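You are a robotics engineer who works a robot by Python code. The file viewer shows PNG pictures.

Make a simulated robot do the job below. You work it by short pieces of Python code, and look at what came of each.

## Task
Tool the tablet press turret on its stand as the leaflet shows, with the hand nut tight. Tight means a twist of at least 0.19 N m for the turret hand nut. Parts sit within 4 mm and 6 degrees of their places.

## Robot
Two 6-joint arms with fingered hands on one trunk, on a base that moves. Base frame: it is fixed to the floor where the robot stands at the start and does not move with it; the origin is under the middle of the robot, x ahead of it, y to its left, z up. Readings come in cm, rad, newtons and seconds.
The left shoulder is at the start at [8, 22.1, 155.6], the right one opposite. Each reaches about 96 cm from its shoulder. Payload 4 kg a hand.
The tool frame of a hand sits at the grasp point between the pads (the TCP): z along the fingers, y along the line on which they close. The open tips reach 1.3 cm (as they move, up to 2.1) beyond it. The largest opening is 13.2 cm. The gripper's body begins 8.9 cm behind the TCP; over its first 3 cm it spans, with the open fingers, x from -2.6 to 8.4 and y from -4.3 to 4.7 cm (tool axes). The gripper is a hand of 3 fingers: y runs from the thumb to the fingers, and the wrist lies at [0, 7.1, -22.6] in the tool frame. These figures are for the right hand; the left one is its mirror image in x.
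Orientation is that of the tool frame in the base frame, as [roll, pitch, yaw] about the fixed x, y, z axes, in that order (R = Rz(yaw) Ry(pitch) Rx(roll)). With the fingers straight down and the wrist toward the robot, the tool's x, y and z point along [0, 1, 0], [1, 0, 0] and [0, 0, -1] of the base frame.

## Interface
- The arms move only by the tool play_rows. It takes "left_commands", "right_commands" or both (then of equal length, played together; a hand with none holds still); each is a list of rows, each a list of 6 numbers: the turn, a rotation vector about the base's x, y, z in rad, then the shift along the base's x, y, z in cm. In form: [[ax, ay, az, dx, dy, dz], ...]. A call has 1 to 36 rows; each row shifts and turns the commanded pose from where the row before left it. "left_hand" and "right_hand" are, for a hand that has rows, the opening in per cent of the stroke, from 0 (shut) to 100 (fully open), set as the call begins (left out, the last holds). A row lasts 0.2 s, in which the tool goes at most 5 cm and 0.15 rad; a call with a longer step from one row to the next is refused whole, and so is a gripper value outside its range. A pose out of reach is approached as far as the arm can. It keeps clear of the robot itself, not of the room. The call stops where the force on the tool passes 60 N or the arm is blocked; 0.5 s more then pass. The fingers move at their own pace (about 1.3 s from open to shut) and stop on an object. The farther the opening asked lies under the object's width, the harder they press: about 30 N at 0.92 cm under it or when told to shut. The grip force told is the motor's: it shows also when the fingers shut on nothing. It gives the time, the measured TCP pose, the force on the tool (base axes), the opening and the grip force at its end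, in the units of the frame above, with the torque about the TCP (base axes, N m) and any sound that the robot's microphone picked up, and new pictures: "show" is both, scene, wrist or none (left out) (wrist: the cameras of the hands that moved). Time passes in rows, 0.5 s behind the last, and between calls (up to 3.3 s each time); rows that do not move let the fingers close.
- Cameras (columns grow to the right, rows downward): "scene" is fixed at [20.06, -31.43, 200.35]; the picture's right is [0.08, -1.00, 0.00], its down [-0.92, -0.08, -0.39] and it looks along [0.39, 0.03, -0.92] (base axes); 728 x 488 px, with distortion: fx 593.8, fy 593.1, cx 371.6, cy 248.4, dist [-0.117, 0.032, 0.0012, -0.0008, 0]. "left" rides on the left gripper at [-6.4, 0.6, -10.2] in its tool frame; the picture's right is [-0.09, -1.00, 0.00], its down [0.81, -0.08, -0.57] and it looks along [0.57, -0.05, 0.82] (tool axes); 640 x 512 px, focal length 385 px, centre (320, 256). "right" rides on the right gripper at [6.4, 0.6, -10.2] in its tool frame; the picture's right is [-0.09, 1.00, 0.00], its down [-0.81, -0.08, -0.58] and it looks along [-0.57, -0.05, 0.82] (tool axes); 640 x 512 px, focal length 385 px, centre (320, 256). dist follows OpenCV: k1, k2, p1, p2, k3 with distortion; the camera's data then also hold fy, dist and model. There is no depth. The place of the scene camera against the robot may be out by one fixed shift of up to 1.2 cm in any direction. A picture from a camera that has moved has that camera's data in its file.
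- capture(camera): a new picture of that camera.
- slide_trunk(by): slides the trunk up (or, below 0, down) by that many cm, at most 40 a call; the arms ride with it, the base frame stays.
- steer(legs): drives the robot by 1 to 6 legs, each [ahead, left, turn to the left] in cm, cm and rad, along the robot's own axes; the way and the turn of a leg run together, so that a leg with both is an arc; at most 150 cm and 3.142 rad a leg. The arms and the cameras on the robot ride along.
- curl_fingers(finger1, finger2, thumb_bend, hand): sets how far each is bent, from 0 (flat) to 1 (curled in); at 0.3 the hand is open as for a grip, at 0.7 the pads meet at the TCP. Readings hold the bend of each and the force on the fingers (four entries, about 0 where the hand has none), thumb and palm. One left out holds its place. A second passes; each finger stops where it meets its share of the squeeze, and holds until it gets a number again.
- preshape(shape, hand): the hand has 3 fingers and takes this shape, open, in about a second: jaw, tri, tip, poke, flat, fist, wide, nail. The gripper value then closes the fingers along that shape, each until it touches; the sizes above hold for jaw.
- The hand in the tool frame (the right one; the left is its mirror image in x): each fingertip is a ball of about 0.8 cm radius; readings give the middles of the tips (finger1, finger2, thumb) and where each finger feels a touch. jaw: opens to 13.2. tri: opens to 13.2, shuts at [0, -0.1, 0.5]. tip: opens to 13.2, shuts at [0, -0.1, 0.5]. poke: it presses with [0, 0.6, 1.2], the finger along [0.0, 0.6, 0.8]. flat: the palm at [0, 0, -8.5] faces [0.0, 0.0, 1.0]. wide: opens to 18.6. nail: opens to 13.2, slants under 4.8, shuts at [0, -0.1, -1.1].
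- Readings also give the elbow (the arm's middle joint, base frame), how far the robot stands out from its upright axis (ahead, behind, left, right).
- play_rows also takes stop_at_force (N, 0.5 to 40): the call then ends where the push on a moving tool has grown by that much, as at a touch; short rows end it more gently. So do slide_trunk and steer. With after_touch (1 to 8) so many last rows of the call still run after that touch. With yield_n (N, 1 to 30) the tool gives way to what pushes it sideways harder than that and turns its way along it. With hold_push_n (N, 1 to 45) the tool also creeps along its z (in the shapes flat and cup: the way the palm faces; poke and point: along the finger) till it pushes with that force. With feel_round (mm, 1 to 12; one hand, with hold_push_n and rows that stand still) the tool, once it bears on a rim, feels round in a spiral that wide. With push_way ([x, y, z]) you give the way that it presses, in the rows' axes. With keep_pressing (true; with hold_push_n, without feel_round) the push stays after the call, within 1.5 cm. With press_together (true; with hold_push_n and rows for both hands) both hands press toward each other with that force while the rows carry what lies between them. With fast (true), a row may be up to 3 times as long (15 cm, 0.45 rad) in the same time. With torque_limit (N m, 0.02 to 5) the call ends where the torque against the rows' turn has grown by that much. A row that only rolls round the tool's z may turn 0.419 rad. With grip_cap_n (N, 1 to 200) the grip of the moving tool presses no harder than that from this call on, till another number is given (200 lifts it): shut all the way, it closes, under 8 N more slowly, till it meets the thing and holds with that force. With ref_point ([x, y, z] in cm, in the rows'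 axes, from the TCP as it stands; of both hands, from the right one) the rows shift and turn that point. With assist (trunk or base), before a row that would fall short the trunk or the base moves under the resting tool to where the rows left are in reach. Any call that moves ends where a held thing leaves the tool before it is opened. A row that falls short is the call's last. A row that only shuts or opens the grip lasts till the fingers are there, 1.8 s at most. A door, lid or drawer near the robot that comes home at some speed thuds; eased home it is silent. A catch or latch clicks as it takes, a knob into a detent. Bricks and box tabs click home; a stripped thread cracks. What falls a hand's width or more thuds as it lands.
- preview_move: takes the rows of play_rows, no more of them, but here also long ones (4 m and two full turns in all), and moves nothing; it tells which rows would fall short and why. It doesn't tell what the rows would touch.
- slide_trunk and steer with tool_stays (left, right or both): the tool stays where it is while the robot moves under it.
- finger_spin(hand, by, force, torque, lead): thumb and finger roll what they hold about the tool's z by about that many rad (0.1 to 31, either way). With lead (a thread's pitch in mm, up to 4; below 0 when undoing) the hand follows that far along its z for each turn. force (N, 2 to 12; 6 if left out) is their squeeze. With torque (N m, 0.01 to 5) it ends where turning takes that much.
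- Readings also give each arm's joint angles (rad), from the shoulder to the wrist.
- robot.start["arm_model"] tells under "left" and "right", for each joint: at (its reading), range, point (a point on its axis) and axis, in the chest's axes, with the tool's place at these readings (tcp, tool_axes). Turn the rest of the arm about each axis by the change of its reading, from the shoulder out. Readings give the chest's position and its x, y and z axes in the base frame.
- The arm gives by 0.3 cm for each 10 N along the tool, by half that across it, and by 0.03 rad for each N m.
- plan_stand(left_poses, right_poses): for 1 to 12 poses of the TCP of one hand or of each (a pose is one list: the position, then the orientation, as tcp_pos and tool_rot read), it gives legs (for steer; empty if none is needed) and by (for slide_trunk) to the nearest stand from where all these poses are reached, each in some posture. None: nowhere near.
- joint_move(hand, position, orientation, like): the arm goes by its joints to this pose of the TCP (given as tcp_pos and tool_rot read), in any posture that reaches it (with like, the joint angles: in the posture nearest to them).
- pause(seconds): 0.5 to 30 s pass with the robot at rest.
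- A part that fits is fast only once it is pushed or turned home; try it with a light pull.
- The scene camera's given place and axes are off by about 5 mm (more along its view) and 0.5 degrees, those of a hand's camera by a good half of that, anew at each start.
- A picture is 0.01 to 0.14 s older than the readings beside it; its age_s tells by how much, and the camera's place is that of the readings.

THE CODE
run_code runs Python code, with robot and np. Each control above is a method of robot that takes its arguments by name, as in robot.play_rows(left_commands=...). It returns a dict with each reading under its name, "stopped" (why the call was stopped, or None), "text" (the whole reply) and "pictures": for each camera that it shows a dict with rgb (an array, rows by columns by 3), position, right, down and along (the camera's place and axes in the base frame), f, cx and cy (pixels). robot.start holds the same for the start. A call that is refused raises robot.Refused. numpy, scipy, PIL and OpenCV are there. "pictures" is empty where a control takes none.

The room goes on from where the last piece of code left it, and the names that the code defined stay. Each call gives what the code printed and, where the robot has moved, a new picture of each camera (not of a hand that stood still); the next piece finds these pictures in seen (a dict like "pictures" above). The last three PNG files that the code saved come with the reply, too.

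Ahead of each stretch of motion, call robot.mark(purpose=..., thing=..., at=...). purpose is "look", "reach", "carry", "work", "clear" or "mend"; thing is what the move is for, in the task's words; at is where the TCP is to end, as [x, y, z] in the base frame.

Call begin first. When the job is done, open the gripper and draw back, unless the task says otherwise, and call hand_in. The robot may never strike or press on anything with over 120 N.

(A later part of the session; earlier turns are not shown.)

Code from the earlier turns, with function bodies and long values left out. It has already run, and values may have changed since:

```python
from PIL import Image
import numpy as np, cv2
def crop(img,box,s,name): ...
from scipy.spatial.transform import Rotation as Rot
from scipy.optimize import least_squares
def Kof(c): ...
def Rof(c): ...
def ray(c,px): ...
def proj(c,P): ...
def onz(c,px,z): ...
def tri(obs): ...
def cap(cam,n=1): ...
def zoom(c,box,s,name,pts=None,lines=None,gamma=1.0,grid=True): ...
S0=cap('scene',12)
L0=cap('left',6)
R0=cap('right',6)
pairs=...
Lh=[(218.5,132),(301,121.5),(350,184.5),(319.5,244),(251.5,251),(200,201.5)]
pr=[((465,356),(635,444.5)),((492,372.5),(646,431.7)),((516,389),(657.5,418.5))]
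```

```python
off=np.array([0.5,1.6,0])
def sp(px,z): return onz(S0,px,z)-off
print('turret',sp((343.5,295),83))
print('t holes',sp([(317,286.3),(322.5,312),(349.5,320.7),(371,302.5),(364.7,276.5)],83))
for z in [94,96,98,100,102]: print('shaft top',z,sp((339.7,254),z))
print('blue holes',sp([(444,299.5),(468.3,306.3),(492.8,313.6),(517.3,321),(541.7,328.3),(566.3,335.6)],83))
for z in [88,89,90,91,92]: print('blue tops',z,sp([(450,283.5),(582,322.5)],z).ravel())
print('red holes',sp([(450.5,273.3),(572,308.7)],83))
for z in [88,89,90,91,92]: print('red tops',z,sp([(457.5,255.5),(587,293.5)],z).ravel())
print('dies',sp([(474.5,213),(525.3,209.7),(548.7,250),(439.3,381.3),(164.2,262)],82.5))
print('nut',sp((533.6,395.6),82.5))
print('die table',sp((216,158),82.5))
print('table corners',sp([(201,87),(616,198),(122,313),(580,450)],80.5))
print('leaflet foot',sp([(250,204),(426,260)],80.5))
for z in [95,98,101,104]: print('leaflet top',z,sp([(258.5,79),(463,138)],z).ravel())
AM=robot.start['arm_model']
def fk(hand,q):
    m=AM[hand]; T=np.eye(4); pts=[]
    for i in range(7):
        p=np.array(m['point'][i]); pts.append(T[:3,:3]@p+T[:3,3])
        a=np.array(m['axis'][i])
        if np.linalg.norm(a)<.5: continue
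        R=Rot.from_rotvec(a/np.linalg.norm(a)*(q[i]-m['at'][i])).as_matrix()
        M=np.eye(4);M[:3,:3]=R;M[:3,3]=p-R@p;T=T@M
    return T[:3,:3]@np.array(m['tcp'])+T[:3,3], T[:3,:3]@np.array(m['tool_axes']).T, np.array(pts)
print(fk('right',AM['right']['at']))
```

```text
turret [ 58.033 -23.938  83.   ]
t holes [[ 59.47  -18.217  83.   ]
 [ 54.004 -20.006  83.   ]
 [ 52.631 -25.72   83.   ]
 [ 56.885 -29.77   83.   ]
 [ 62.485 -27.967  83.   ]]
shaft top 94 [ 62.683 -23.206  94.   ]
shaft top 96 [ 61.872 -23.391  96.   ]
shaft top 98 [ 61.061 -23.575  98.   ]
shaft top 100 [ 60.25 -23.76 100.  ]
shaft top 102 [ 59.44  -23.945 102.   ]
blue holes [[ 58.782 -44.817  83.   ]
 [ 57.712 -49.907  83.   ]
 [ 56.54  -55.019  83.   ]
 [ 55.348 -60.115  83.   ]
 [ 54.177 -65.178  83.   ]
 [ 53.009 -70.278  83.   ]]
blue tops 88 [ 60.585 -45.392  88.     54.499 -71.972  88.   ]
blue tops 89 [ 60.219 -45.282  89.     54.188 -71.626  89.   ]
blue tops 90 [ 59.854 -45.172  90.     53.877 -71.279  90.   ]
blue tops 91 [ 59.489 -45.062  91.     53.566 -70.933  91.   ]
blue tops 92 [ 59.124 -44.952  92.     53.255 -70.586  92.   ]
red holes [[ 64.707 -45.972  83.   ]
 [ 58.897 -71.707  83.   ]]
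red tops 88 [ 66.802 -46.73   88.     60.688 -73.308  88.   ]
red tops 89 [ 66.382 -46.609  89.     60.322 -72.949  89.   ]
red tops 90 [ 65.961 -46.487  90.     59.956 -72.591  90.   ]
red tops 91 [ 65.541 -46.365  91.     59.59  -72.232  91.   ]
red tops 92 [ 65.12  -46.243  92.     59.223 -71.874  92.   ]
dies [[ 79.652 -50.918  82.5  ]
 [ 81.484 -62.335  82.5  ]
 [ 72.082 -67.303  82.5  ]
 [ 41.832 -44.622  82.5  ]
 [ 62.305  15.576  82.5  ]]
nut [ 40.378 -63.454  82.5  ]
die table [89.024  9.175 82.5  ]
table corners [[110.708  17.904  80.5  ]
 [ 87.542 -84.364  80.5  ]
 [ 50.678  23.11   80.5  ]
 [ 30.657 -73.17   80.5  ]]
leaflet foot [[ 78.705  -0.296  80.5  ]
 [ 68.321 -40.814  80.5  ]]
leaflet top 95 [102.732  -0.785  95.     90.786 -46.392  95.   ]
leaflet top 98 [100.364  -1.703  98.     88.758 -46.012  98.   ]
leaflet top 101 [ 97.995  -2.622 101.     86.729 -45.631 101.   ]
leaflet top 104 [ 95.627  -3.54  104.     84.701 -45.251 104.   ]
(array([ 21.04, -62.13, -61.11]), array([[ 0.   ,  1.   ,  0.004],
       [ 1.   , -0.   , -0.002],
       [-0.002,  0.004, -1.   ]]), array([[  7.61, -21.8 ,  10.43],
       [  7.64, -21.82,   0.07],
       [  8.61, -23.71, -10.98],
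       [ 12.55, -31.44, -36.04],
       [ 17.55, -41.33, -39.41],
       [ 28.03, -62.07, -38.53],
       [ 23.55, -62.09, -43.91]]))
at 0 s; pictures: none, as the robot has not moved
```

```python
import time
for z in [15,20,25,30,35]:
    print(z,'L',onz(L0,[(480,188),(540,196),(600,198),(456,165),(475,110)],z)[:,:2].ravel(),'S',sp([(200,469),(250,469),(300,477),(178,483)],z)[:,:2].ravel())
zoom(S0,(100,290,600,488),3,'a.png',gamma=.6)
zoom(R0,(280,0,640,420),2,'b.png',gamma=.7)
def Rdown(psi): return Rot.from_euler('xyz',[np.pi,0,psi]).as_matrix()
def ik(hand,p,R,q0):
    idx=[0,1,3,4,5,6]; rg=np.array(AM[hand]['range'])[idx]
    def f(x):
        q=np.zeros(7);q[idx]=x
        P,RR,_=fk(hand,q)
        return np.r_[P-p,20*Rot.from_matrix(RR@R.T).as_rotvec()]
    s=least_squares(f,np.array(q0)[idx],method='lm')
    q=np.zeros(7);q[idx]=s.x
    return q,np.linalg.norm(s.fun),np.minimum(s.x-rg[:,0],rg[:,1]-s.x)
def aik(hand,p,R):
    # analytic-ish: wrist centre by 3 joints, then wrist angles for both flips
    m=AM[hand]; at=np.array(m['at']); R0=np.array(m['tool_axes']).T
    w_t=R0.T@(np.array(m['point'][5])-np.array(m['tcp'])); W=p+R@w_t
    sh=np.array(m['point'][1]); w0=np.array(m['point'][5])
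    sg=np.sign(m['axis'][0][2])
    q1=at[0]+sg*((np.arctan2(*(W-sh)[1::-1])-np.arctan2(*(w0-sh)[1::-1])+np.pi)%(2*np.pi)-np.pi)
    el=np.array(m['point'][3]); l1=np.linalg.norm(el-sh); l2=np.linalg.norm(w0-el); d=np.linalg.norm(W-sh)
    if d>=l1+l2: return []
    def angs(sh,el,w):
        h=(w-sh)[:2];h/=np.linalg.norm(h)
        return np.arctan2((el-sh)[:2]@h,-(el-sh)[2]),np.arctan2((w-el)[:2]@h,-(w-el)[2])
    a0,b0=angs(sh,el,w0)
    ph=np.arctan2(np.linalg.norm((W-sh)[:2]),-(W-sh)[2])
    a=ph-np.arccos((l1*l1+d*d-l2*l2)/(2*l1*d)); b=ph+np.arccos((l2*l2+d*d-l1*l1)/(2*l2*d))
    q=at.copy();q[0]=q1;q[1]=at[1]+a-a0;q[3]=at[3]+(b-a)-(b0-a0)
    A=[np.array(m['axis'][i])/np.linalg.norm(m['axis'][i]) for i in range(7) if i!=2]
    rv=lambda ax,t:Rot.from_rotvec(ax*t).as_matrix()
    Ra=rv(A[0],q[0]-at[0])@rv(A[1],q[1]-at[1])@rv(A[2],q[3]-at[3])
    # zero-wrist axes
    a5=A[3]; U=rv(a5,-at[4]); a6=U@A[4]; U=U@rv(A[4],-at[5]); a7=U@A[5]; U=U@rv(A[5],-at[6])
    M=Ra.T@R@(U@R0).T
    s7=np.sign(a7@a5); y=a6-a5*(a6@a5); y/=np.linalg.norm(y); B=np.c_[np.cross(y,a5),y,a5]
    e=Rot.from_matrix(B.T@M@B).as_euler('ZYZ'); out=[]
    wr=lambda t:(t+np.pi)%(2*np.pi)-np.pi
    rg=np.array(m['range'])
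    for ee in (e,[e[0]+np.pi,-e[1],e[2]+np.pi]):
        qq=q.copy();qq[4]=wr(ee[0]);qq[5]=ee[1];qq[6]=wr(s7*ee[2])
        mg=np.minimum(qq-rg[:,0],rg[:,1]-qq);mg[2]=9
        out.append((qq,mg.min(),int(mg.argmin())))
    return sorted(out,key=lambda o:o[0][5])
for h in ('left','right'):
    p,R,_=fk(h,AM[h]['at']); print(aik(h,p,R))
    p=np.array([55,0,-45.]);R=Rdown(2.5); q=aik(h,p,R)[0][0]; print(q,fk(h,q)[0],Rot.from_matrix(fk(h,q)[1]).as_euler('xyz'))
```

```text
15 L [ 10.453  27.375  -6.372  28.165 -22.725  27.246  18.677  21.711  18.233   8.035] S [ 21.956  18.652  23.495   3.633  22.652 -11.524  17.272  24.575]
20 L [ 12.92   25.237  -3.007  25.985 -18.489  25.115  20.707  19.875  20.286   6.928] S [ 21.891  17.258  23.388   2.644  22.569 -12.104  17.334  23.021]
25 L [ 15.388  23.099   0.357  23.805 -14.253  22.984  22.736  18.038  22.339   5.82 ] S [ 21.827  15.864  23.282   1.655  22.485 -12.684  17.396  21.467]
30 L [ 17.856  20.961   3.721  21.625 -10.018  20.853  24.766  16.202  24.393   4.713] S [ 21.762  14.47   23.176   0.666  22.402 -13.264  17.458  19.913]
35 L [20.324 18.823  7.086 19.445 -5.782 18.722 26.796 14.366 26.446  3.605] S [ 21.697  13.076  23.07   -0.323  22.318 -13.844  17.519  18.359]
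[(array([-0.471,  0.781,  0.   ,  0.597,  0.326, -1.998,  0.511]), np.float64(0.008670726892086034), 5), (array([-0.471,  0.781,  0.   ,  0.597, -2.815,  1.998, -2.63 ]), np.float64(0.008670726892086034), 5)]
[-0.312  0.487  0.     1.453  0.76  -2.062  1.573] [ 54.994  -0.004 -45.003] [-3.142 -0.     2.5  ]
[(array([ 1.103,  0.187,  0.   ,  1.419, -0.649, -1.892, -1.223]), np.float64(0.11473959064881156), 5), (array([1.103, 0.187, 0.   , 1.419, 2.493, 1.892, 1.919]), np.float64(0.11473959064881156), 5)]
[-0.488  0.607  0.     1.248 -0.445 -2.456 -0.702] [ 55.027  -0.111 -45.078] [-3.142 -0.     2.5  ]
at 0 s; pictures: a.png, b.png
```

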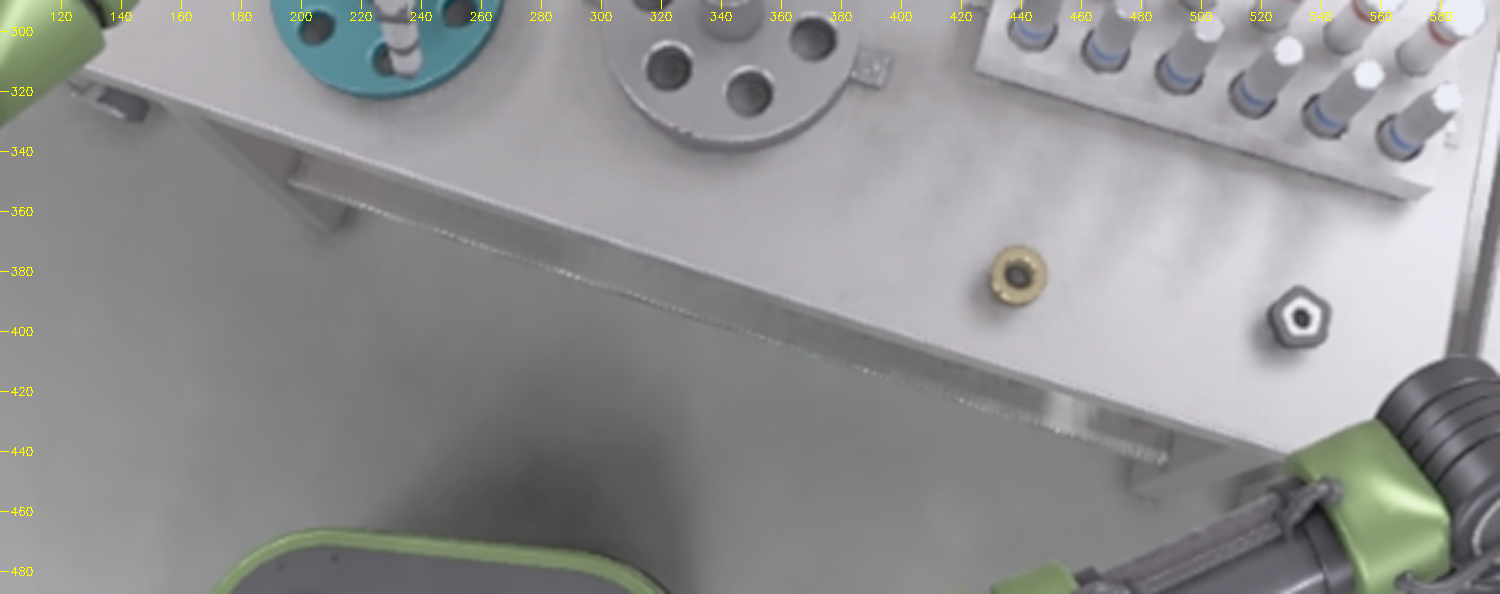

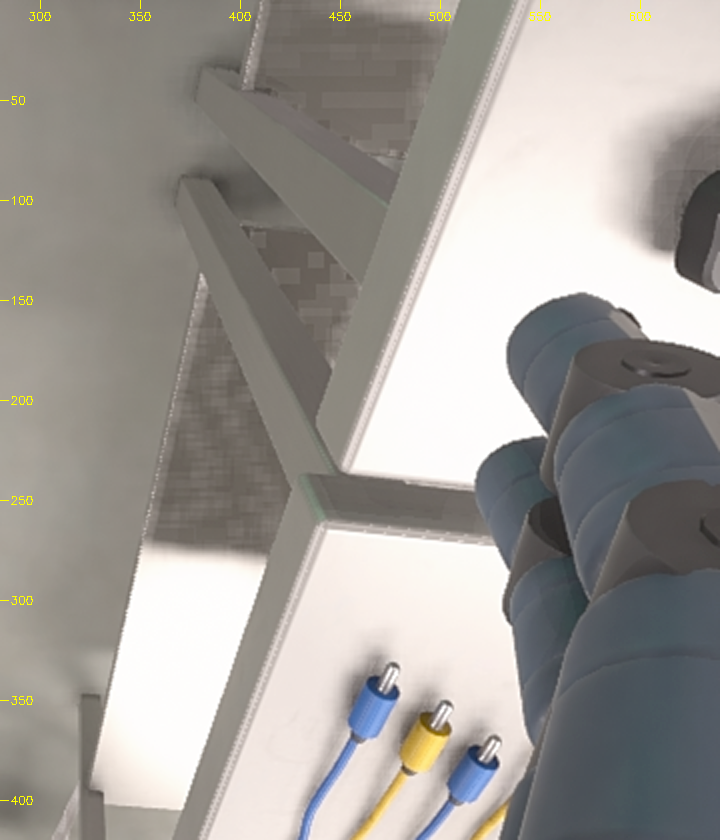

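```python
TH=np.radians(-12.8)
def t2b(u,v,z=0): return np.array([u*np.cos(TH)-v*np.sin(TH),u*np.sin(TH)+v*np.cos(TH),z])
def b2t(p): return np.array([p[0]*np.cos(TH)+p[1]*np.sin(TH),-p[0]*np.sin(TH)+p[1]*np.cos(TH),p[2]])
def yawmap(hand,p,st,mg=.08):
    s=''
    for d in range(0,360,15):
        so=aik(hand,np.array(p)-np.array(st),Rdown(np.radians(d)))
        if not so: s+=' ';continue
        a=so[0][1]>mg;b=so[1][1]>mg
        s+='B' if a and b else 'a' if a else 'b' if b else '.'
    return s
C=(61.9,-10.5)
def report(st):
    print('stand',st);print(' '*16+'0     90    180   270   ')
    for n,h,p in [('blue1','right',(67.2,-30.7,90)),('blue1 up','right',(67.2,-30.7,104)),('blue6','right',(67.2,-56.8,90)),('red6','right',(73.3,-56.9,91)),('tur 90','right',(*C,90)),('tur 104','right',(*C,104)),('tur 114','right',(*C,114)),('die far','right',(93.2,-42.7,82)),('die far2','right',(88.9,-32,82)),('die near','right',(50.7,-34.2,82)),('nut','right',(53.4,-52.9,82)),('L dietab','left',(84.8,28.7,86)),('L teal','left',(57.5,13.7,85)),('L die','left',(57.3,29,82)),('L tur 95','left',(*C,95)),('L tur 112','left',(*C,112))]:
        print('%-15s'%n,yawmap(h,p,st))
for st in [(16,-10.5,155),(16,-10.5,145),(16,-10.5,135)]: report(st)
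```

```text
stand (16, -10.5, 155)
                0     90    180   270   
blue1           BBB.......BBBBBBBa.aBBBB
blue1 up        B............BBBBa.aBBBB
blue6           BBaaaaaBBBBBBBBa.aBBBBBB
red6            B        BBBBBBa.aBBBBBB
tur 90          BBBBB.......BBBBBBBa.aBB
tur 104         BBB...........BBBBBa.aBB
tur 114         B...............BBBa.aBB
die far                                 
die far2                                
die near        BBBB....aBBBBBBBBa.BBBBB
nut             BBa..aaBBBBBBBBa.BBBBBBB
L dietab                                
L teal          BBBB......BBBBBBBB.aBBBB
L die           BBBBBBaaaaaBBBBBBBBa.BBB
L tur 95        .........BBBBBBa.aBBBBBB
L tur 112       ............BBBa.aBBB...
stand (16, -10.5, 145)
                0     90    180   270   
blue1           B...........BBBBBa.aBBBB
blue1 up        ..............BBBa..BBB.
blue6           ..........BBBBBa.aBBBBBB
red6            .........BBBBBBa.aaBBBBB
tur 90          BBB...........BBBBBa.aBB
tur 104         B...............BBBa.aBB
tur 114         ..................B...B.
die far                                 
die far2                        Ba.aB   
die near        B..........BBBBBBa.aBBBB
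nut             .........BBBBBBa.aBBBBBB
L dietab        B             BBBBa.aBBB
L teal          BB..........BBBBBa.aBBBB
L die           BBBB.........BBBBBBa.aBB
L tur 95        ...........BBBBa.aBBBB..
L tur 112       .............BB...BB....
stand (16, -10.5, 135)
                0     90    180   270   
blue1           .............BBBBa.aBBBB
blue1 up        ................B...B...
blue6           ...........BBBBa.aBBBB..
red6            ...........BBBBa..aBBBB.
tur 90          BB.............BBBBa.aBB
tur 104         ..................B...B.
tur 114         ........................
die far                        BB.aBB   
die far2                     BBBBa.aBBBB
die near        ............BBBBBa.aBBBB
nut             ..........BBBBaa.aBBBB..
L dietab        BBB         BBBBBBa.aBBB
L teal          .............BBBBa.aBBBB
L die           BB............BBBBBa.aBB
L tur 95        ............BBBa.aBBB...
L tur 112       ........................
at 0 s; pictures: none, as the robot has not moved
```

```python
from scipy.interpolate import PchipInterpolator, CubicSpline
ST={'r':robot.start}
def upd(r): ST['r']=r; return r
def tcp(h,r=None):
    r=r or ST['r']; return np.array(r[h+'_tcp_pos'],float), Rot.from_euler('xyz',r[h+'_tool_rot']).as_matrix()
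def Rpose(psi,tx=0,ty=0):  # degrees; yaw in base frame, then lean about base x,y
    return Rot.from_rotvec(np.radians([tx,ty,0])).as_matrix()@Rdown(np.radians(psi))
def par(R):
    z=R[:,2]; ax=np.cross([0,0,-1.],z); s=np.linalg.norm(ax)
    rv=ax/s*np.arctan2(s,-z[2]) if s>1e-9 else np.zeros(3)
    Q=Rot.from_rotvec(-rv).as_matrix()@R
    return np.degrees([np.arctan2(Q[1,0],Q[0,0]),rv[0],rv[1]])
def cur(h,near=None):
    p,R=tcp(h); a=par(R)
    if near is not None: a[0]+=360*np.round((near-a[0])/360)
    return np.r_[p,a]
def traj(W,v=4.0,w=.135,n=None,ease=True):
    W=np.array([list(x)+[0]*(6-len(x)) for x in W],float)
    cost=lambda D:np.maximum(np.linalg.norm(D[:,:3],axis=1)/v,np.radians(np.linalg.norm(D[:,3:],axis=1))/w)
    s=np.r_[0,np.cumsum(np.maximum(cost(np.diff(W,axis=0)),1e-3)**.75)]
    f=PchipInterpolator(s,W); D=f(np.linspace(0,s[-1],600))
    c=np.r_[0,np.cumsum(cost(np.diff(D,axis=0))+1e-9)]
    prof=lambda n:np.minimum(1,np.minimum((np.arange(n)+1)/2.,(n-np.arange(n))/2.5)) if ease else np.ones(n)
    if n is None:
        n=1
        while prof(n).sum()<c[-1]: n+=1
    t=np.r_[0,np.cumsum(prof(n))];t=t/t[-1]*c[-1]
    return np.array([np.interp(t,c,D[:,k]) for k in range(6)]).T
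def torows(T):
    out=[]
    for a,b in zip(T[:-1],T[1:]):
        out.append(list(map(float,np.r_[Rot.from_matrix(Rpose(*b[3:])@Rpose(*a[3:]).T).as_rotvec(),b[:3]-a[:3]])))
    return out
def chest(r=None):
    r=r or ST['r']; return np.array(r['chest position'],float),np.array(r['chest axes'],float).T
def check(h,T,ch=None,verbose=False):
    cp,cR=ch or chest(); res=[]
    for t in T:
        so=aik(h,cR.T@(t[:3]-cp),cR.T@Rpose(*t[3:]))
        if not so: res.append(None); 
        else: res.append(so[0])
        if verbose: print(t.round(1),None if not so else (so[0][0].round(2),round(so[0][1],2),so[0][2]))
    if any(x is None for x in res): return 'out of reach',[i for i,x in enumerate(res) if x is None]
    Q=np.array([x[0] for x in res]); i=int(np.argmin([x[1] for x in res[1:]]))+1
    return 'margin %.2f joint %d row %d/%d, max dq %.2f, min elbow %.2f'%(res[i][1],res[i][2],i,len(T)-1,np.abs(np.diff(Q,axis=0)).max(),Q[:,3].min())
def brief(r,hs=('left','right')):
    print('t',r['clock'],'stopped',r['stopped'],'chest',r['chest position'])
    for h in hs:
        p,R=tcp(h,r)
        print(h,p,'par',par(R).round(2),'F',r[h+'_wrist_force'],'M',r[h+'_wrist_torque'],'open',r[h+'_opening'],'grip',r[h+'_grip_force'],'q',r[h+'_joint angles'])
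WL=[cur('left'),[52,4,98,35,0,-14],[44,15,99,-25,0,-12],[38,20,100,-70,0,0]]
WR=[cur('right'),[32,-50,99,160,0,0],[38,-32,102,225,0,0]]
TL=traj(WL);TR=traj(WR,n=len(TL)-1)
print(check('left',TL,verbose=True)); print(check('right',TR,verbose=True))
print(robot.preview_move(left_commands=torows(TL),right_commands=torows(TR))['text'])
```

```text
[56.4 -6.3 98.5 90.   0.1  0.1] (array([-0.47,  0.82,  0.  ,  0.52,  0.32, -1.96,  0.5 ]), np.float64(0.04), 5)
[56.2 -5.6 98.5 86.5  0.1 -1.3] (array([-0.47,  0.76,  0.  ,  0.63,  0.28, -2.01,  0.45]), np.float64(-0.0), 5)
[55.8 -4.3 98.3 79.5  0.1 -4.1] (array([-0.48,  0.67,  0.  ,  0.8 ,  0.18, -2.08,  0.34]), np.float64(-0.07), 5)
[55.3 -3.  98.2 72.4  0.1 -6.7] (array([-0.49,  0.59,  0.  ,  0.94,  0.08, -2.12,  0.21]), np.float64(-0.11), 5)
[54.7 -1.6 98.1 65.2  0.  -9. ] (array([-0.49,  0.52,  0.  ,  1.05, -0.03, -2.14,  0.08]), np.float64(-0.13), 5)
[ 54.1  -0.3  98.1  57.9   0.  -11. ] (array([-0.5 ,  0.46,  0.  ,  1.16, -0.14, -2.15, -0.07]), np.float64(-0.14), 5)
[ 53.5   1.1  98.   50.5   0.  -12.6] (array([-0.5 ,  0.4 ,  0.  ,  1.25, -0.25, -2.14, -0.22]), np.float64(-0.13), 5)
[ 52.8   2.5  98.   43.    0.  -13.6] (array([-0.51,  0.34,  0.  ,  1.33, -0.35, -2.12, -0.37]), np.float64(-0.12), 5)
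[ 52.    3.9  98.   35.5   0.  -14. ] (array([-0.51,  0.29,  0.  ,  1.4 , -0.44, -2.1 , -0.52]), np.float64(-0.09), 5)
[ 51.2   5.3  98.   27.9   0.  -14. ] (array([-0.51,  0.24,  0.  ,  1.46, -0.53, -2.07, -0.67]), np.float64(-0.06), 5)
[ 50.3   6.8  98.1  20.4   0.  -13.9] (array([-0.51,  0.18,  0.  ,  1.53, -0.6 , -2.02, -0.81]), np.float64(-0.01), 5)
[ 49.3   8.3  98.2  12.8   0.  -13.7] (array([-0.5 ,  0.13,  0.  ,  1.61, -0.67, -1.97, -0.95]), np.float64(0.04), 5)
[ 48.3   9.8  98.4   5.3   0.  -13.5] (array([-0.49,  0.06,  0.  ,  1.68, -0.72, -1.9 , -1.09]), np.float64(0.11), 5)
[ 47.2  11.2  98.5  -2.3   0.  -13.2] (array([-0.48,  0.  ,  0.  ,  1.75, -0.75, -1.83, -1.21]), np.float64(0.18), 5)
[ 46.1  12.6  98.7  -9.8   0.  -12.8] (array([-0.47, -0.06,  0.  ,  1.81, -0.78, -1.75, -1.33]), np.float64(0.26), 5)
[ 45.   13.9  98.8 -17.4   0.  -12.5] (array([-0.46, -0.12,  0.  ,  1.88, -0.79, -1.66, -1.45]), np.float64(0.35), 5)
[ 44.   15.   99.  -24.9   0.  -12. ] (array([-0.44, -0.18,  0.  ,  1.93, -0.79, -1.57, -1.57]), np.float64(0.44), 5)
[ 43.   16.   99.1 -32.4   0.  -11.2] (array([-0.42, -0.23,  0.  ,  1.98, -0.77, -1.47, -1.69]), np.float64(0.53), 5)
[ 42.   16.9  99.3 -39.9   0.   -9.8] (array([-0.39, -0.27,  0.  ,  2.03, -0.74, -1.39, -1.83]), np.float64(0.54), 3)
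[ 41.   17.8  99.5 -47.2   0.   -8. ] (array([-0.35, -0.31,  0.  ,  2.06, -0.68, -1.31, -1.98]), np.float64(0.5), 3)
[ 40.1  18.6  99.6 -54.4   0.   -5.7] (array([-0.3 , -0.34,  0.  ,  2.1 , -0.6 , -1.25, -2.15]), np.float64(0.47), 3)
[ 39.1  19.3  99.8 -61.5   0.   -3.2] (array([-0.25, -0.36,  0.  ,  2.13, -0.5 , -1.2 , -2.34]), np.float64(0.44), 3)
[ 38.4  19.8  99.9 -67.2   0.   -1.1] (array([-0.21, -0.38,  0.  ,  2.15, -0.41, -1.18, -2.49]), np.float64(0.42), 3)
[ 38.  20. 100. -70.   0.   0.] (array([-0.19, -0.38,  0.  ,  2.16, -0.36, -1.18, -2.57]), np.float64(0.41), 3)
margin -0.14 joint 5 row 5/23, max dq 0.18, min elbow 0.52
[ 21.6 -62.4  94.   90.    0.1   0.1] (array([ 1.1 ,  0.2 ,  0.  ,  1.4 , -0.65, -1.89, -1.21]), np.float64(0.11), 5)
[ 22.1 -62.   94.3  93.1   0.1   0.1] (array([ 1.08,  0.18,  0.  ,  1.43, -0.66, -1.88, -1.25]), np.float64(0.13), 5)
[ 23.2 -61.2  94.8  99.3   0.    0.1] (array([ 1.04,  0.16,  0.  ,  1.48, -0.68, -1.85, -1.32]), np.float64(0.15), 5)
[ 24.2 -60.2  95.3 105.6   0.    0.1] (array([ 1.  ,  0.13,  0.  ,  1.53, -0.69, -1.83, -1.39]), np.float64(0.18), 5)
[ 25.3 -59.3  95.8 111.8   0.    0.1] (array([ 0.96,  0.1 ,  0.  ,  1.57, -0.7 , -1.8 , -1.46]), np.float64(0.21), 5)
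[ 26.3 -58.2  96.2 118.    0.    0.1] (array([ 0.93,  0.07,  0.  ,  1.62, -0.7 , -1.76, -1.53]), np.float64(0.24), 5)
[ 27.2 -57.1  96.7 124.2   0.    0. ] (array([ 0.89,  0.05,  0.  ,  1.67, -0.71, -1.73, -1.6 ]), np.float64(0.27), 5)
[ 28.1 -56.   97.1 130.4   0.    0. ] (array([ 0.85,  0.02,  0.  ,  1.71, -0.71, -1.7 , -1.66]), np.float64(0.31), 5)
[ 29.  -54.8  97.6 136.7   0.    0. ] (array([ 0.82, -0.01,  0.  ,  1.75, -0.7 , -1.67, -1.73]), np.float64(0.34), 5)
[ 29.9 -53.6  98.  142.9   0.    0. ] (array([ 0.78, -0.04,  0.  ,  1.79, -0.69, -1.63, -1.79]), np.float64(0.38), 5)
[ 30.7 -52.3  98.4 149.1   0.    0. ] (array([ 0.74, -0.06,  0.  ,  1.83, -0.68, -1.6 , -1.85]), np.float64(0.41), 5)
[ 31.5 -51.   98.7 155.3   0.    0. ] (array([ 0.7 , -0.09,  0.  ,  1.87, -0.67, -1.56, -1.91]), np.float64(0.44), 5)
[ 32.2 -49.7  99.1 161.5   0.    0. ] (array([ 0.67, -0.12,  0.  ,  1.91, -0.65, -1.53, -1.98]), np.float64(0.48), 5)
[ 32.9 -48.2  99.4 167.8   0.    0. ] (array([ 0.63, -0.14,  0.  ,  1.94, -0.63, -1.49, -2.04]), np.float64(0.51), 5)
[ 33.5 -46.8  99.8 174.    0.    0. ] (array([ 0.59, -0.17,  0.  ,  1.98, -0.61, -1.46, -2.1 ]), np.float64(0.55), 5)
[ 34.2 -45.2 100.1 180.2   0.    0. ] (array([ 0.55, -0.19,  0.  ,  2.01, -0.59, -1.43, -2.16]), np.float64(0.56), 3)
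[ 34.8 -43.6 100.4 186.4   0.    0. ] (array([ 0.5 , -0.21,  0.  ,  2.04, -0.56, -1.4 , -2.21]), np.float64(0.53), 3)
[ 35.4 -41.8 100.7 192.7   0.    0. ] (array([ 0.46, -0.24,  0.  ,  2.07, -0.53, -1.37, -2.27]), np.float64(0.5), 3)
[ 36.  -40.1 101.  198.9   0.    0. ] (array([ 0.41, -0.26,  0.  ,  2.09, -0.51, -1.35, -2.32]), np.float64(0.47), 3)
[ 36.5 -38.2 101.2 205.1   0.    0. ] (array([ 0.36, -0.28,  0.  ,  2.12, -0.48, -1.33, -2.38]), np.float64(0.45), 3)
[ 37.  -36.4 101.5 211.3   0.    0. ] (array([ 0.31, -0.3 ,  0.  ,  2.14, -0.45, -1.3 , -2.43]), np.float64(0.43), 3)
[ 37.5 -34.4 101.7 217.5   0.    0. ] (array([ 0.26, -0.31,  0.  ,  2.16, -0.42, -1.29, -2.48]), np.float64(0.41), 3)
[ 37.8 -32.8 101.9 222.5   0.    0. ] (array([ 0.22, -0.32,  0.  ,  2.17, -0.4 , -1.27, -2.52]), np.float64(0.4), 3)
[ 38. -32. 102. 225.   0.   0.] (array([ 0.19, -0.33,  0.  ,  2.18, -0.39, -1.27, -2.54]), np.float64(0.39), 3)
margin 0.13 joint 5 row 1/23, max dq 0.07, min elbow 1.40
left hand would fall short: row 1, 2, 3, 4, 5, 6, 7, 8, 9, 10, 11, 12, 13, 14, 15, 16, 17, 18, 19, 20, 21, 23 (row 1: joint 5 at its end (1 is at the shoulder); short by 0.3 cm and 0.017 rad; another posture of the arm reaches the last pose; with assist the robot looks for a place from which the rows are in reach)
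left fingertips at the last pose, as now bent (base frame): [[30.4, 18.8, 99.7], [31.3, 16.6, 99.7], [44.8, 22.8, 99.8]]
right fingertips at the last pose, as now bent (base frame): [[31.7, -27.5, 101.7], [33.4, -25.8, 101.7], [43.1, -37.2, 101.8]]
at 0 s; pictures: scene
```

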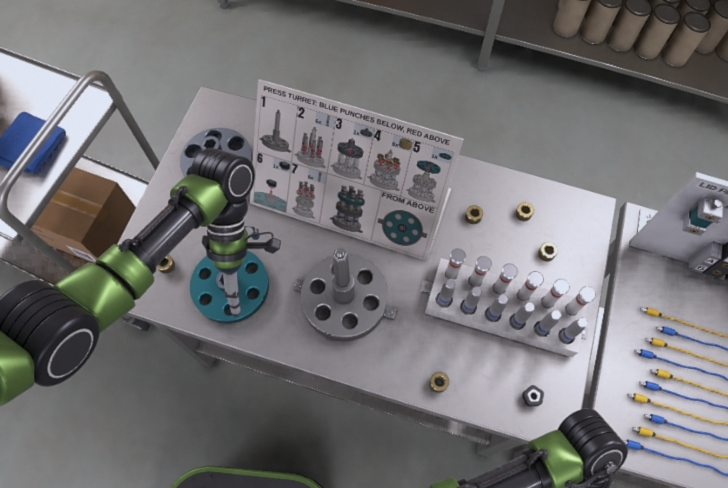

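```python
WL=[cur('left'),[58,3,97.5,55],[58,12,96.5,15],[50,19,97.5,-30],[38,21,100,-68]]
TL=traj(WL);TR=traj(WR,n=len(TL)-1)
print(check('left',TL,verbose=True)); print(check('right',TR))
print(robot.preview_move(left_commands=torows(TL),right_commands=torows(TR))['text'])
```

```text
[56.4 -6.3 98.5 90.   0.1  0.1] (array([-0.47,  0.82,  0.  ,  0.52,  0.32, -1.96,  0.5 ]), np.float64(0.04), 5)
[56.7 -5.2 98.4 86.2  0.1  0.1] (array([-0.46,  0.82,  0.  ,  0.52,  0.27, -1.98,  0.42]), np.float64(0.02), 5)
[57.2 -3.1 98.2 78.6  0.1  0. ] (array([-0.44,  0.81,  0.  ,  0.53,  0.17, -2.02,  0.26]), np.float64(-0.01), 5)
[57.6 -1.1 98.  70.9  0.   0. ] (array([-0.42,  0.79,  0.  ,  0.56,  0.06, -2.05,  0.1 ]), np.float64(-0.04), 5)
[57.9  0.9 97.7 63.3  0.   0. ] (array([-0.41,  0.76,  0.  ,  0.61, -0.04, -2.07, -0.07]), np.float64(-0.06), 5)
[58.   2.8 97.5 55.7  0.   0. ] (array([-0.39,  0.71,  0.  ,  0.68, -0.15, -2.08, -0.23]), np.float64(-0.07), 5)
[58.   4.7 97.3 48.   0.   0. ] (array([-0.38,  0.67,  0.  ,  0.76, -0.26, -2.08, -0.4 ]), np.float64(-0.08), 5)
[58.   6.5 97.  40.4  0.   0. ] (array([-0.36,  0.62,  0.  ,  0.84, -0.36, -2.06, -0.57]), np.float64(-0.06), 5)
[58.   8.3 96.8 32.8  0.   0. ] (array([-0.35,  0.58,  0.  ,  0.91, -0.45, -2.03, -0.74]), np.float64(-0.02), 5)
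[58.  10.  96.6 25.1  0.   0. ] (array([-0.33,  0.53,  0.  ,  0.98, -0.53, -1.98, -0.89]), np.float64(0.02), 5)
[58.  11.5 96.5 17.5  0.   0. ] (array([-0.32,  0.49,  0.  ,  1.05, -0.59, -1.92, -1.04]), np.float64(0.08), 5)
[57.8 13.  96.5  9.9  0.   0. ] (array([-0.3 ,  0.44,  0.  ,  1.12, -0.64, -1.86, -1.19]), np.float64(0.14), 5)
[57.  14.4 96.6  2.2  0.   0. ] (array([-0.29,  0.37,  0.  ,  1.23, -0.68, -1.8 , -1.33]), np.float64(0.2), 5)
[55.7 15.7 96.8 -5.4  0.   0. ] (array([-0.28,  0.3 ,  0.  ,  1.35, -0.7 , -1.74, -1.48]), np.float64(0.27), 5)
[ 54.1  17.   97.  -13.    0.    0. ] (array([-0.26,  0.21,  0.  ,  1.46, -0.7 , -1.67, -1.61]), np.float64(0.33), 5)
[ 52.2  18.   97.2 -20.7   0.    0. ] (array([-0.25,  0.13,  0.  ,  1.58, -0.69, -1.6 , -1.74]), np.float64(0.4), 5)
[ 50.4  18.9  97.4 -28.3   0.    0. ] (array([-0.24,  0.05,  0.  ,  1.68, -0.67, -1.53, -1.87]), np.float64(0.48), 5)
[ 48.5  19.5  97.7 -35.9   0.    0. ] (array([-0.22, -0.02,  0.  ,  1.77, -0.64, -1.46, -2.  ]), np.float64(0.55), 5)
[ 46.4  20.   98.1 -43.6   0.    0. ] (array([-0.21, -0.1 ,  0.  ,  1.87, -0.59, -1.39, -2.13]), np.float64(0.62), 5)
[ 44.   20.5  98.6 -51.2   0.    0. ] (array([-0.19, -0.18,  0.  ,  1.96, -0.53, -1.32, -2.26]), np.float64(0.61), 3)
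[ 41.4  20.8  99.2 -58.8   0.    0. ] (array([-0.18, -0.27,  0.  ,  2.05, -0.46, -1.25, -2.4 ]), np.float64(0.51), 3)
[ 39.2  21.   99.7 -64.9   0.    0. ] (array([-0.16, -0.35,  0.  ,  2.12, -0.4 , -1.2 , -2.51]), np.float64(0.44), 3)
[ 38.  21. 100. -68.   0.   0.] (array([-0.16, -0.38,  0.  ,  2.16, -0.37, -1.18, -2.57]), np.float64(0.41), 3)
margin -0.08 joint 5 row 6/22, max dq 0.17, min elbow 0.52
margin 0.13 joint 5 row 1/22, max dq 0.08, min elbow 1.40
left hand would fall short: row 2, 3, 4, 5, 6, 7, 8, 9, 10, 11, 12, 13, 14, 15, 16, 17, 18, 19, 20, 21, 22 (row 2: joint 5 at its end (1 is at the shoulder); short by 1.2 cm and 0.07 rad; another posture of the arm reaches the last pose; with assist the robot looks for a place from which the rows are in reach)
left fingertips at the last pose, as now bent (base frame): [[30.5, 19.5, 99.7], [31.4, 17.3, 99.7], [44.8, 24.0, 99.8]]
right fingertips at the last pose, as now bent (base frame): [[31.8, -27.5, 101.7], [33.4, -25.8, 101.7], [43.1, -37.2, 101.8]]
at 0 s; pictures: scene
```

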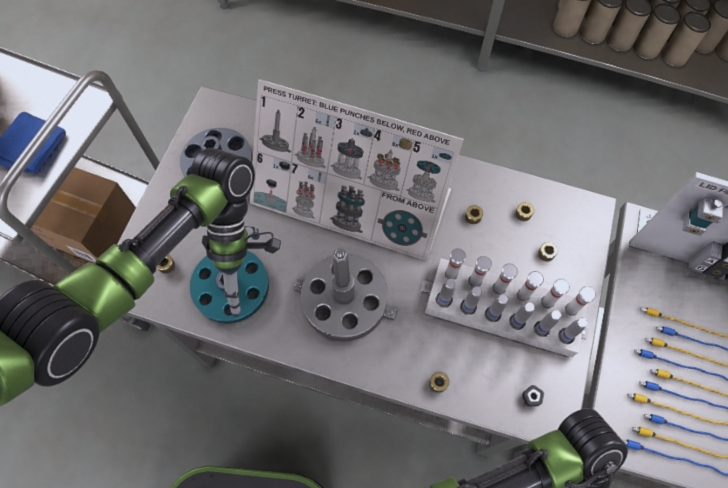

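```python
WL=[cur('left'),[60,3,97,55,0,-7],[60,12,96,15,0,-7],[51,19,97.5,-30,0,-3],[38,21,100,-68]]
TL=traj(WL);TR=traj(WR,n=len(TL)-1)
print(check('left',TL)); print(check('right',TR))
print(robot.preview_move(left_commands=torows(TL),right_commands=torows(TR))['text'])
```

```text
margin 0.00 joint 5 row 5/22, max dq 0.16, min elbow 0.52
margin 0.13 joint 5 row 1/22, max dq 0.08, min elbow 1.40
every row is in reach
left fingertips at the last pose, as now bent (base frame): [[30.5, 19.6, 99.7], [31.4, 17.3, 99.7], [44.8, 24.0, 99.8]]
right fingertips at the last pose, as now bent (base frame): [[31.8, -27.5, 101.7], [33.4, -25.8, 101.7], [43.1, -37.2, 101.8]]
at 0 s; pictures: scene
```

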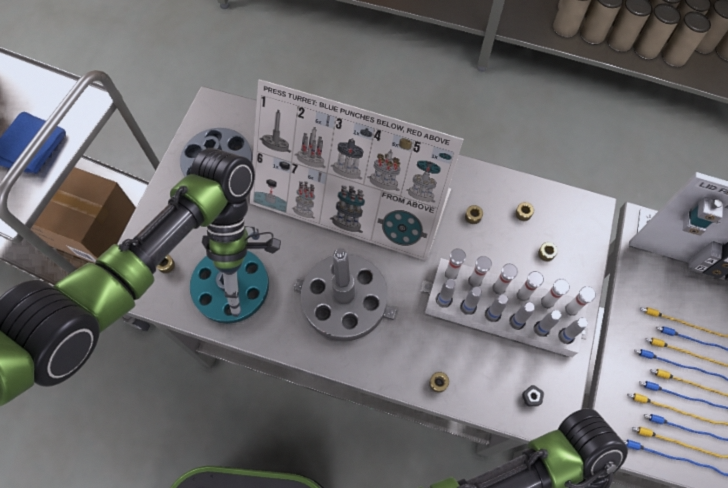

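```python
def rep2(st,items):
    print('stand',st);print(' '*16+'0     90    180   270   ')
    for n,h,p in items: print('%-15s'%n,yawmap(h,p,st,.05))
it=[('L blue1','left',(67.2,-30.7,90)),('L blue2','left',(67.2,-35.9,90)),('L h90 94','left',(61.9,-4.7,94)),('L h150 98','left',(56.9,-7.6,98)),('L tur 113','left',(*C,113)),
('R blue3','right',(67.2,-41,90)),('R blue6','right',(67.2,-56.8,90)),('R red6','right',(73.3,-56.9,91)),('R red1','right',(73.3,-30.5,91)),('R h30 90','right',(66.9,-7.6,90)),('R h30 98','right',(66.9,-7.6,98)),('R h210 98','right',(56.9,-13.4,98)),('R h270 98','right',(61.9,-16.3,98)),('R tur 113','right',(*C,113)),('R h90 113','right',(61.9,-4.7,113))]
rep2((16.5,-18,155.5),it);rep2((16.5,-18,158.5),it)
it2=[('die far','right',(93.2,-42.7,82)),('die far2','right',(88.9,-32,82)),('die far3','right',(85.2,-49.7,82)),('L dietab','left',(84.8,28.7,86)),('R h30 98','right',(66.9,-7.6,98)),('R h330 98','right',(66.9,-13.4,98)),('R h210 98','right',(56.9,-13.4,98)),('R h270 98','right',(61.9,-16.3,98))]
for z in (145,140,136): rep2((16.5,-18,z),it2)
```

```text
stand (16.5, -18, 155.5)
                0     90    180   270   
L blue1                  BBBBBB.aBBBBBB 
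L blue2                   BBBBa.aBBBB   
L h90 94        B.........BBBBBBa.aBBBBB
L h150 98       ..........BBBBBBa.aBBBBB
L tur 113       ............BBBa..aBBB..
R blue3         BBB.......BBBBBBBa.aBBBB
R blue6         BBB.....BBBBBBBBa.BBBBBB
R red6          BBBa   BBBBBBBBBa.aBBBBB
R red1          BBBBBaaaaBBBBBBBBBa.aBBB
R h30 90        BBBBB        BBBBBBBaaBB
R h30 98        BBBBB........BBBBBBa..BB
R h210 98       BBBB..........BBBBBBa.aB
R h270 98       BBBB.........BBBBBBa.aBB
R tur 113       BB..............BBBa..aB
R h90 113       BBB.............BBBBa.aB
stand (16.5, -18, 158.5)
                0     90    180   270   
L blue1                   BBBBBaaBBBBB  
L blue2                     BBB.aBBB    
L h90 94        BB.......BBBBBBBa.aBBBBB
L h150 98       ..........BBBBBBa.aBBBBB
L tur 113       ............BBBa..aBBB..
R blue3         BBBBa...aBBBBBBBBa.aBBBB
R blue6         BBBaaaaBBBBBBBBBaaBBBBBB
R red6          B        BBBBBBBa.BBBBBB
R red1          BBBBB    BBBBBBBBBa.BBBB
R h30 90        BBBB          BBBBBBaaBB
R h30 98        BBBBBBBaaaaBBBBBBBBB.aBB
R h210 98       BBBBB.........BBBBBBa.aB
R h270 98       BBBB.........BBBBBBa.aBB
R tur 113       BBB............BBBBa..aB
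R h90 113       BBB............BBBBBa.aB
stand (16.5, -18, 145)
                0     90    180   270   
die far                                 
die far2                         BaaB   
die far3                     BBBB.aBBB  
L dietab                        BBBaaBBB
R h30 98        BBB............BBBBa..aB
R h330 98       BBB...........BBBBBa.aBB
R h210 98       BBB.............BBBa..aB
R h270 98       BB.............BBBBa.aBB
stand (16.5, -18, 140)
                0     90    180   270   
die far                          a.B    
die far2                       BBB.aBBB 
die far3                    BBBBa.aBBBBB
L dietab        B             BBBBa.aBBB
R h30 98        BBB............BBBBa..aB
R h330 98       BB.............BBBBa.aBB
R h210 98       BB..............BBBa..aB
R h270 98       BB..............BBBa.aBB
stand (16.5, -18, 136)
                0     90    180   270   
die far                        BBa.aBB  
die far2        B            BBBBa.aBBBB
die far3        B         BBBBBBa.aBBBBB
L dietab        BB           BBBBBa..aBB
R h30 98        BB..............BBBa..aB
R h330 98       BB..............BBBa.aBB
R h210 98       B................BBa..aB
R h270 98       B...............BBBa.aBB
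at 0 s; pictures: none, as the robot has not moved
```

```python
WL=[cur('left'),[60.5,3,96.5,55,0,-7.5],[60.5,12,95.7,15,0,-7.5],[51,19,97.5,-30,0,-3],[38,21,100,-68]]
TL=traj(WL);TR=traj(WR,n=len(TL)-1)
print(check('left',TL)); 
pv=robot.preview_move(left_commands=torows(TL),right_commands=torows(TR))['text'];print(pv)
PICS={}
def keep(tag,h,n=4):
    c=cap(h,n); c['tcp']=tcp(h) if h!='scene' else None; c['cam']=h
    if h!='scene': c['tips']=np.array(ST['r'][h+'_fingertips'])
    PICS[tag]=c; return c
keep('L0','left');keep('R0','right');PICS['S0']=dict(S0,cam='scene',tcp=None)
if pv.startswith('every row'):
    robot.mark(purpose='reach',thing='blue punches',at=[38,21,100])
    r=upd(robot.play_rows(left_commands=torows(TL),right_commands=torows(TR)));brief(r)
    keep('L1','left');keep('R1','right');keep('S1','scene',10)
```

```text
margin 0.04 joint 5 row 2/22, max dq 0.16, min elbow 0.52
every row is in reach
left fingertips at the last pose, as now bent (base frame): [[30.5, 19.5, 99.7], [31.4, 17.3, 99.7], [44.8, 24.0, 99.8]]
right fingertips at the last pose, as now bent (base frame): [[31.8, -27.5, 101.7], [33.4, -25.8, 101.7], [43.1, -37.2, 101.8]]
t 6.0 stopped None chest [0.02, -0.05, 155.56]
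left [ 37.86  21.34 100.11] par [-68.07   0.24   0.32] F [0.6, 0.1, 0.1] M [-0.02, 0.04, -0.03] open 13.2 grip 0.0 q [-0.152, -0.387, 0.0, 2.168, -0.365, -1.183, -2.573]
right [ 37.72 -32.02 102.23] par [-135.05    0.19    0.35] F [0.3, 0.9, -0.1] M [0.04, -0.01, -0.02] open 13.18 grip 0.0 q [0.195, -0.33, 0.0, 2.187, -0.38, -1.276, -2.55]
at 6 s; pictures: scene, right, left
```

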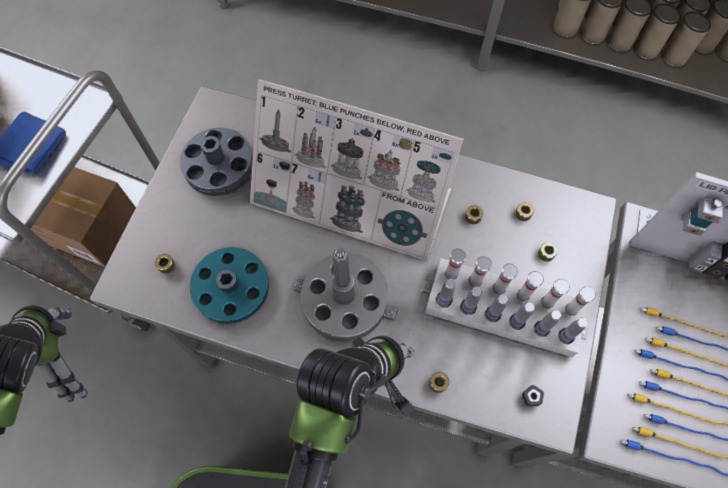

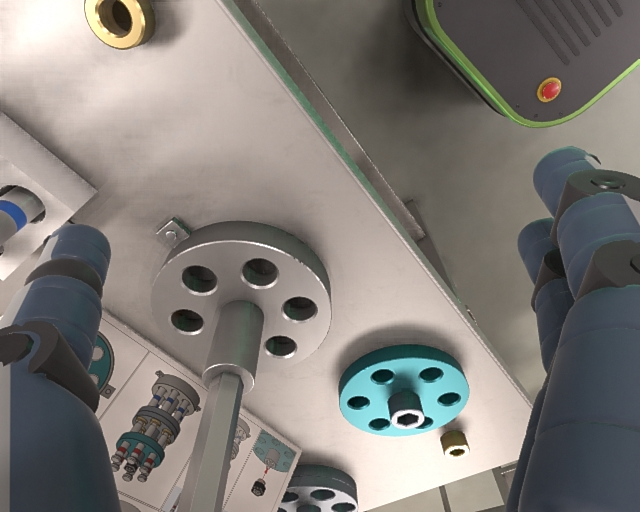

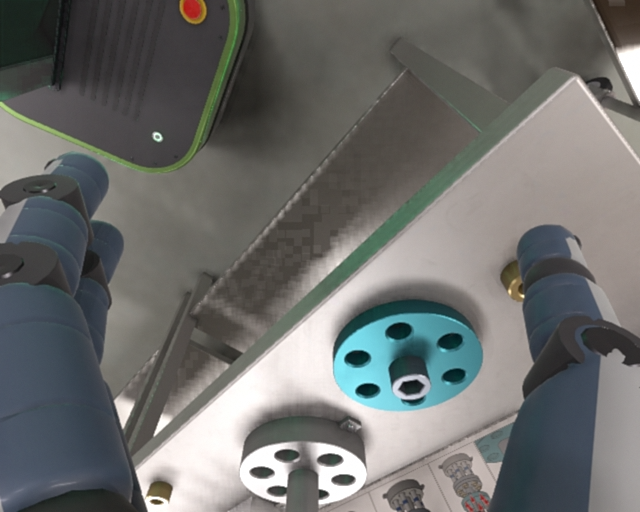

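```python
zoom(PICS['S1'],(140,70,320,330),5,'a.png',gamma=.8)
im=np.rot90(PICS['R1']['rgb'][200:512,60:380],2); Image.fromarray(cv2.resize(im,None,fx=4,fy=4,interpolation=cv2.INTER_CUBIC)).save('b.png')
im=np.rot90(PICS['L1']['rgb'][280:512,220:560],2); Image.fromarray(cv2.resize(im,None,fx=4,fy=4,interpolation=cv2.INTER_CUBIC)).save('c.png')
```

```text
at 6 s; pictures: a.png, b.png, c.png
```

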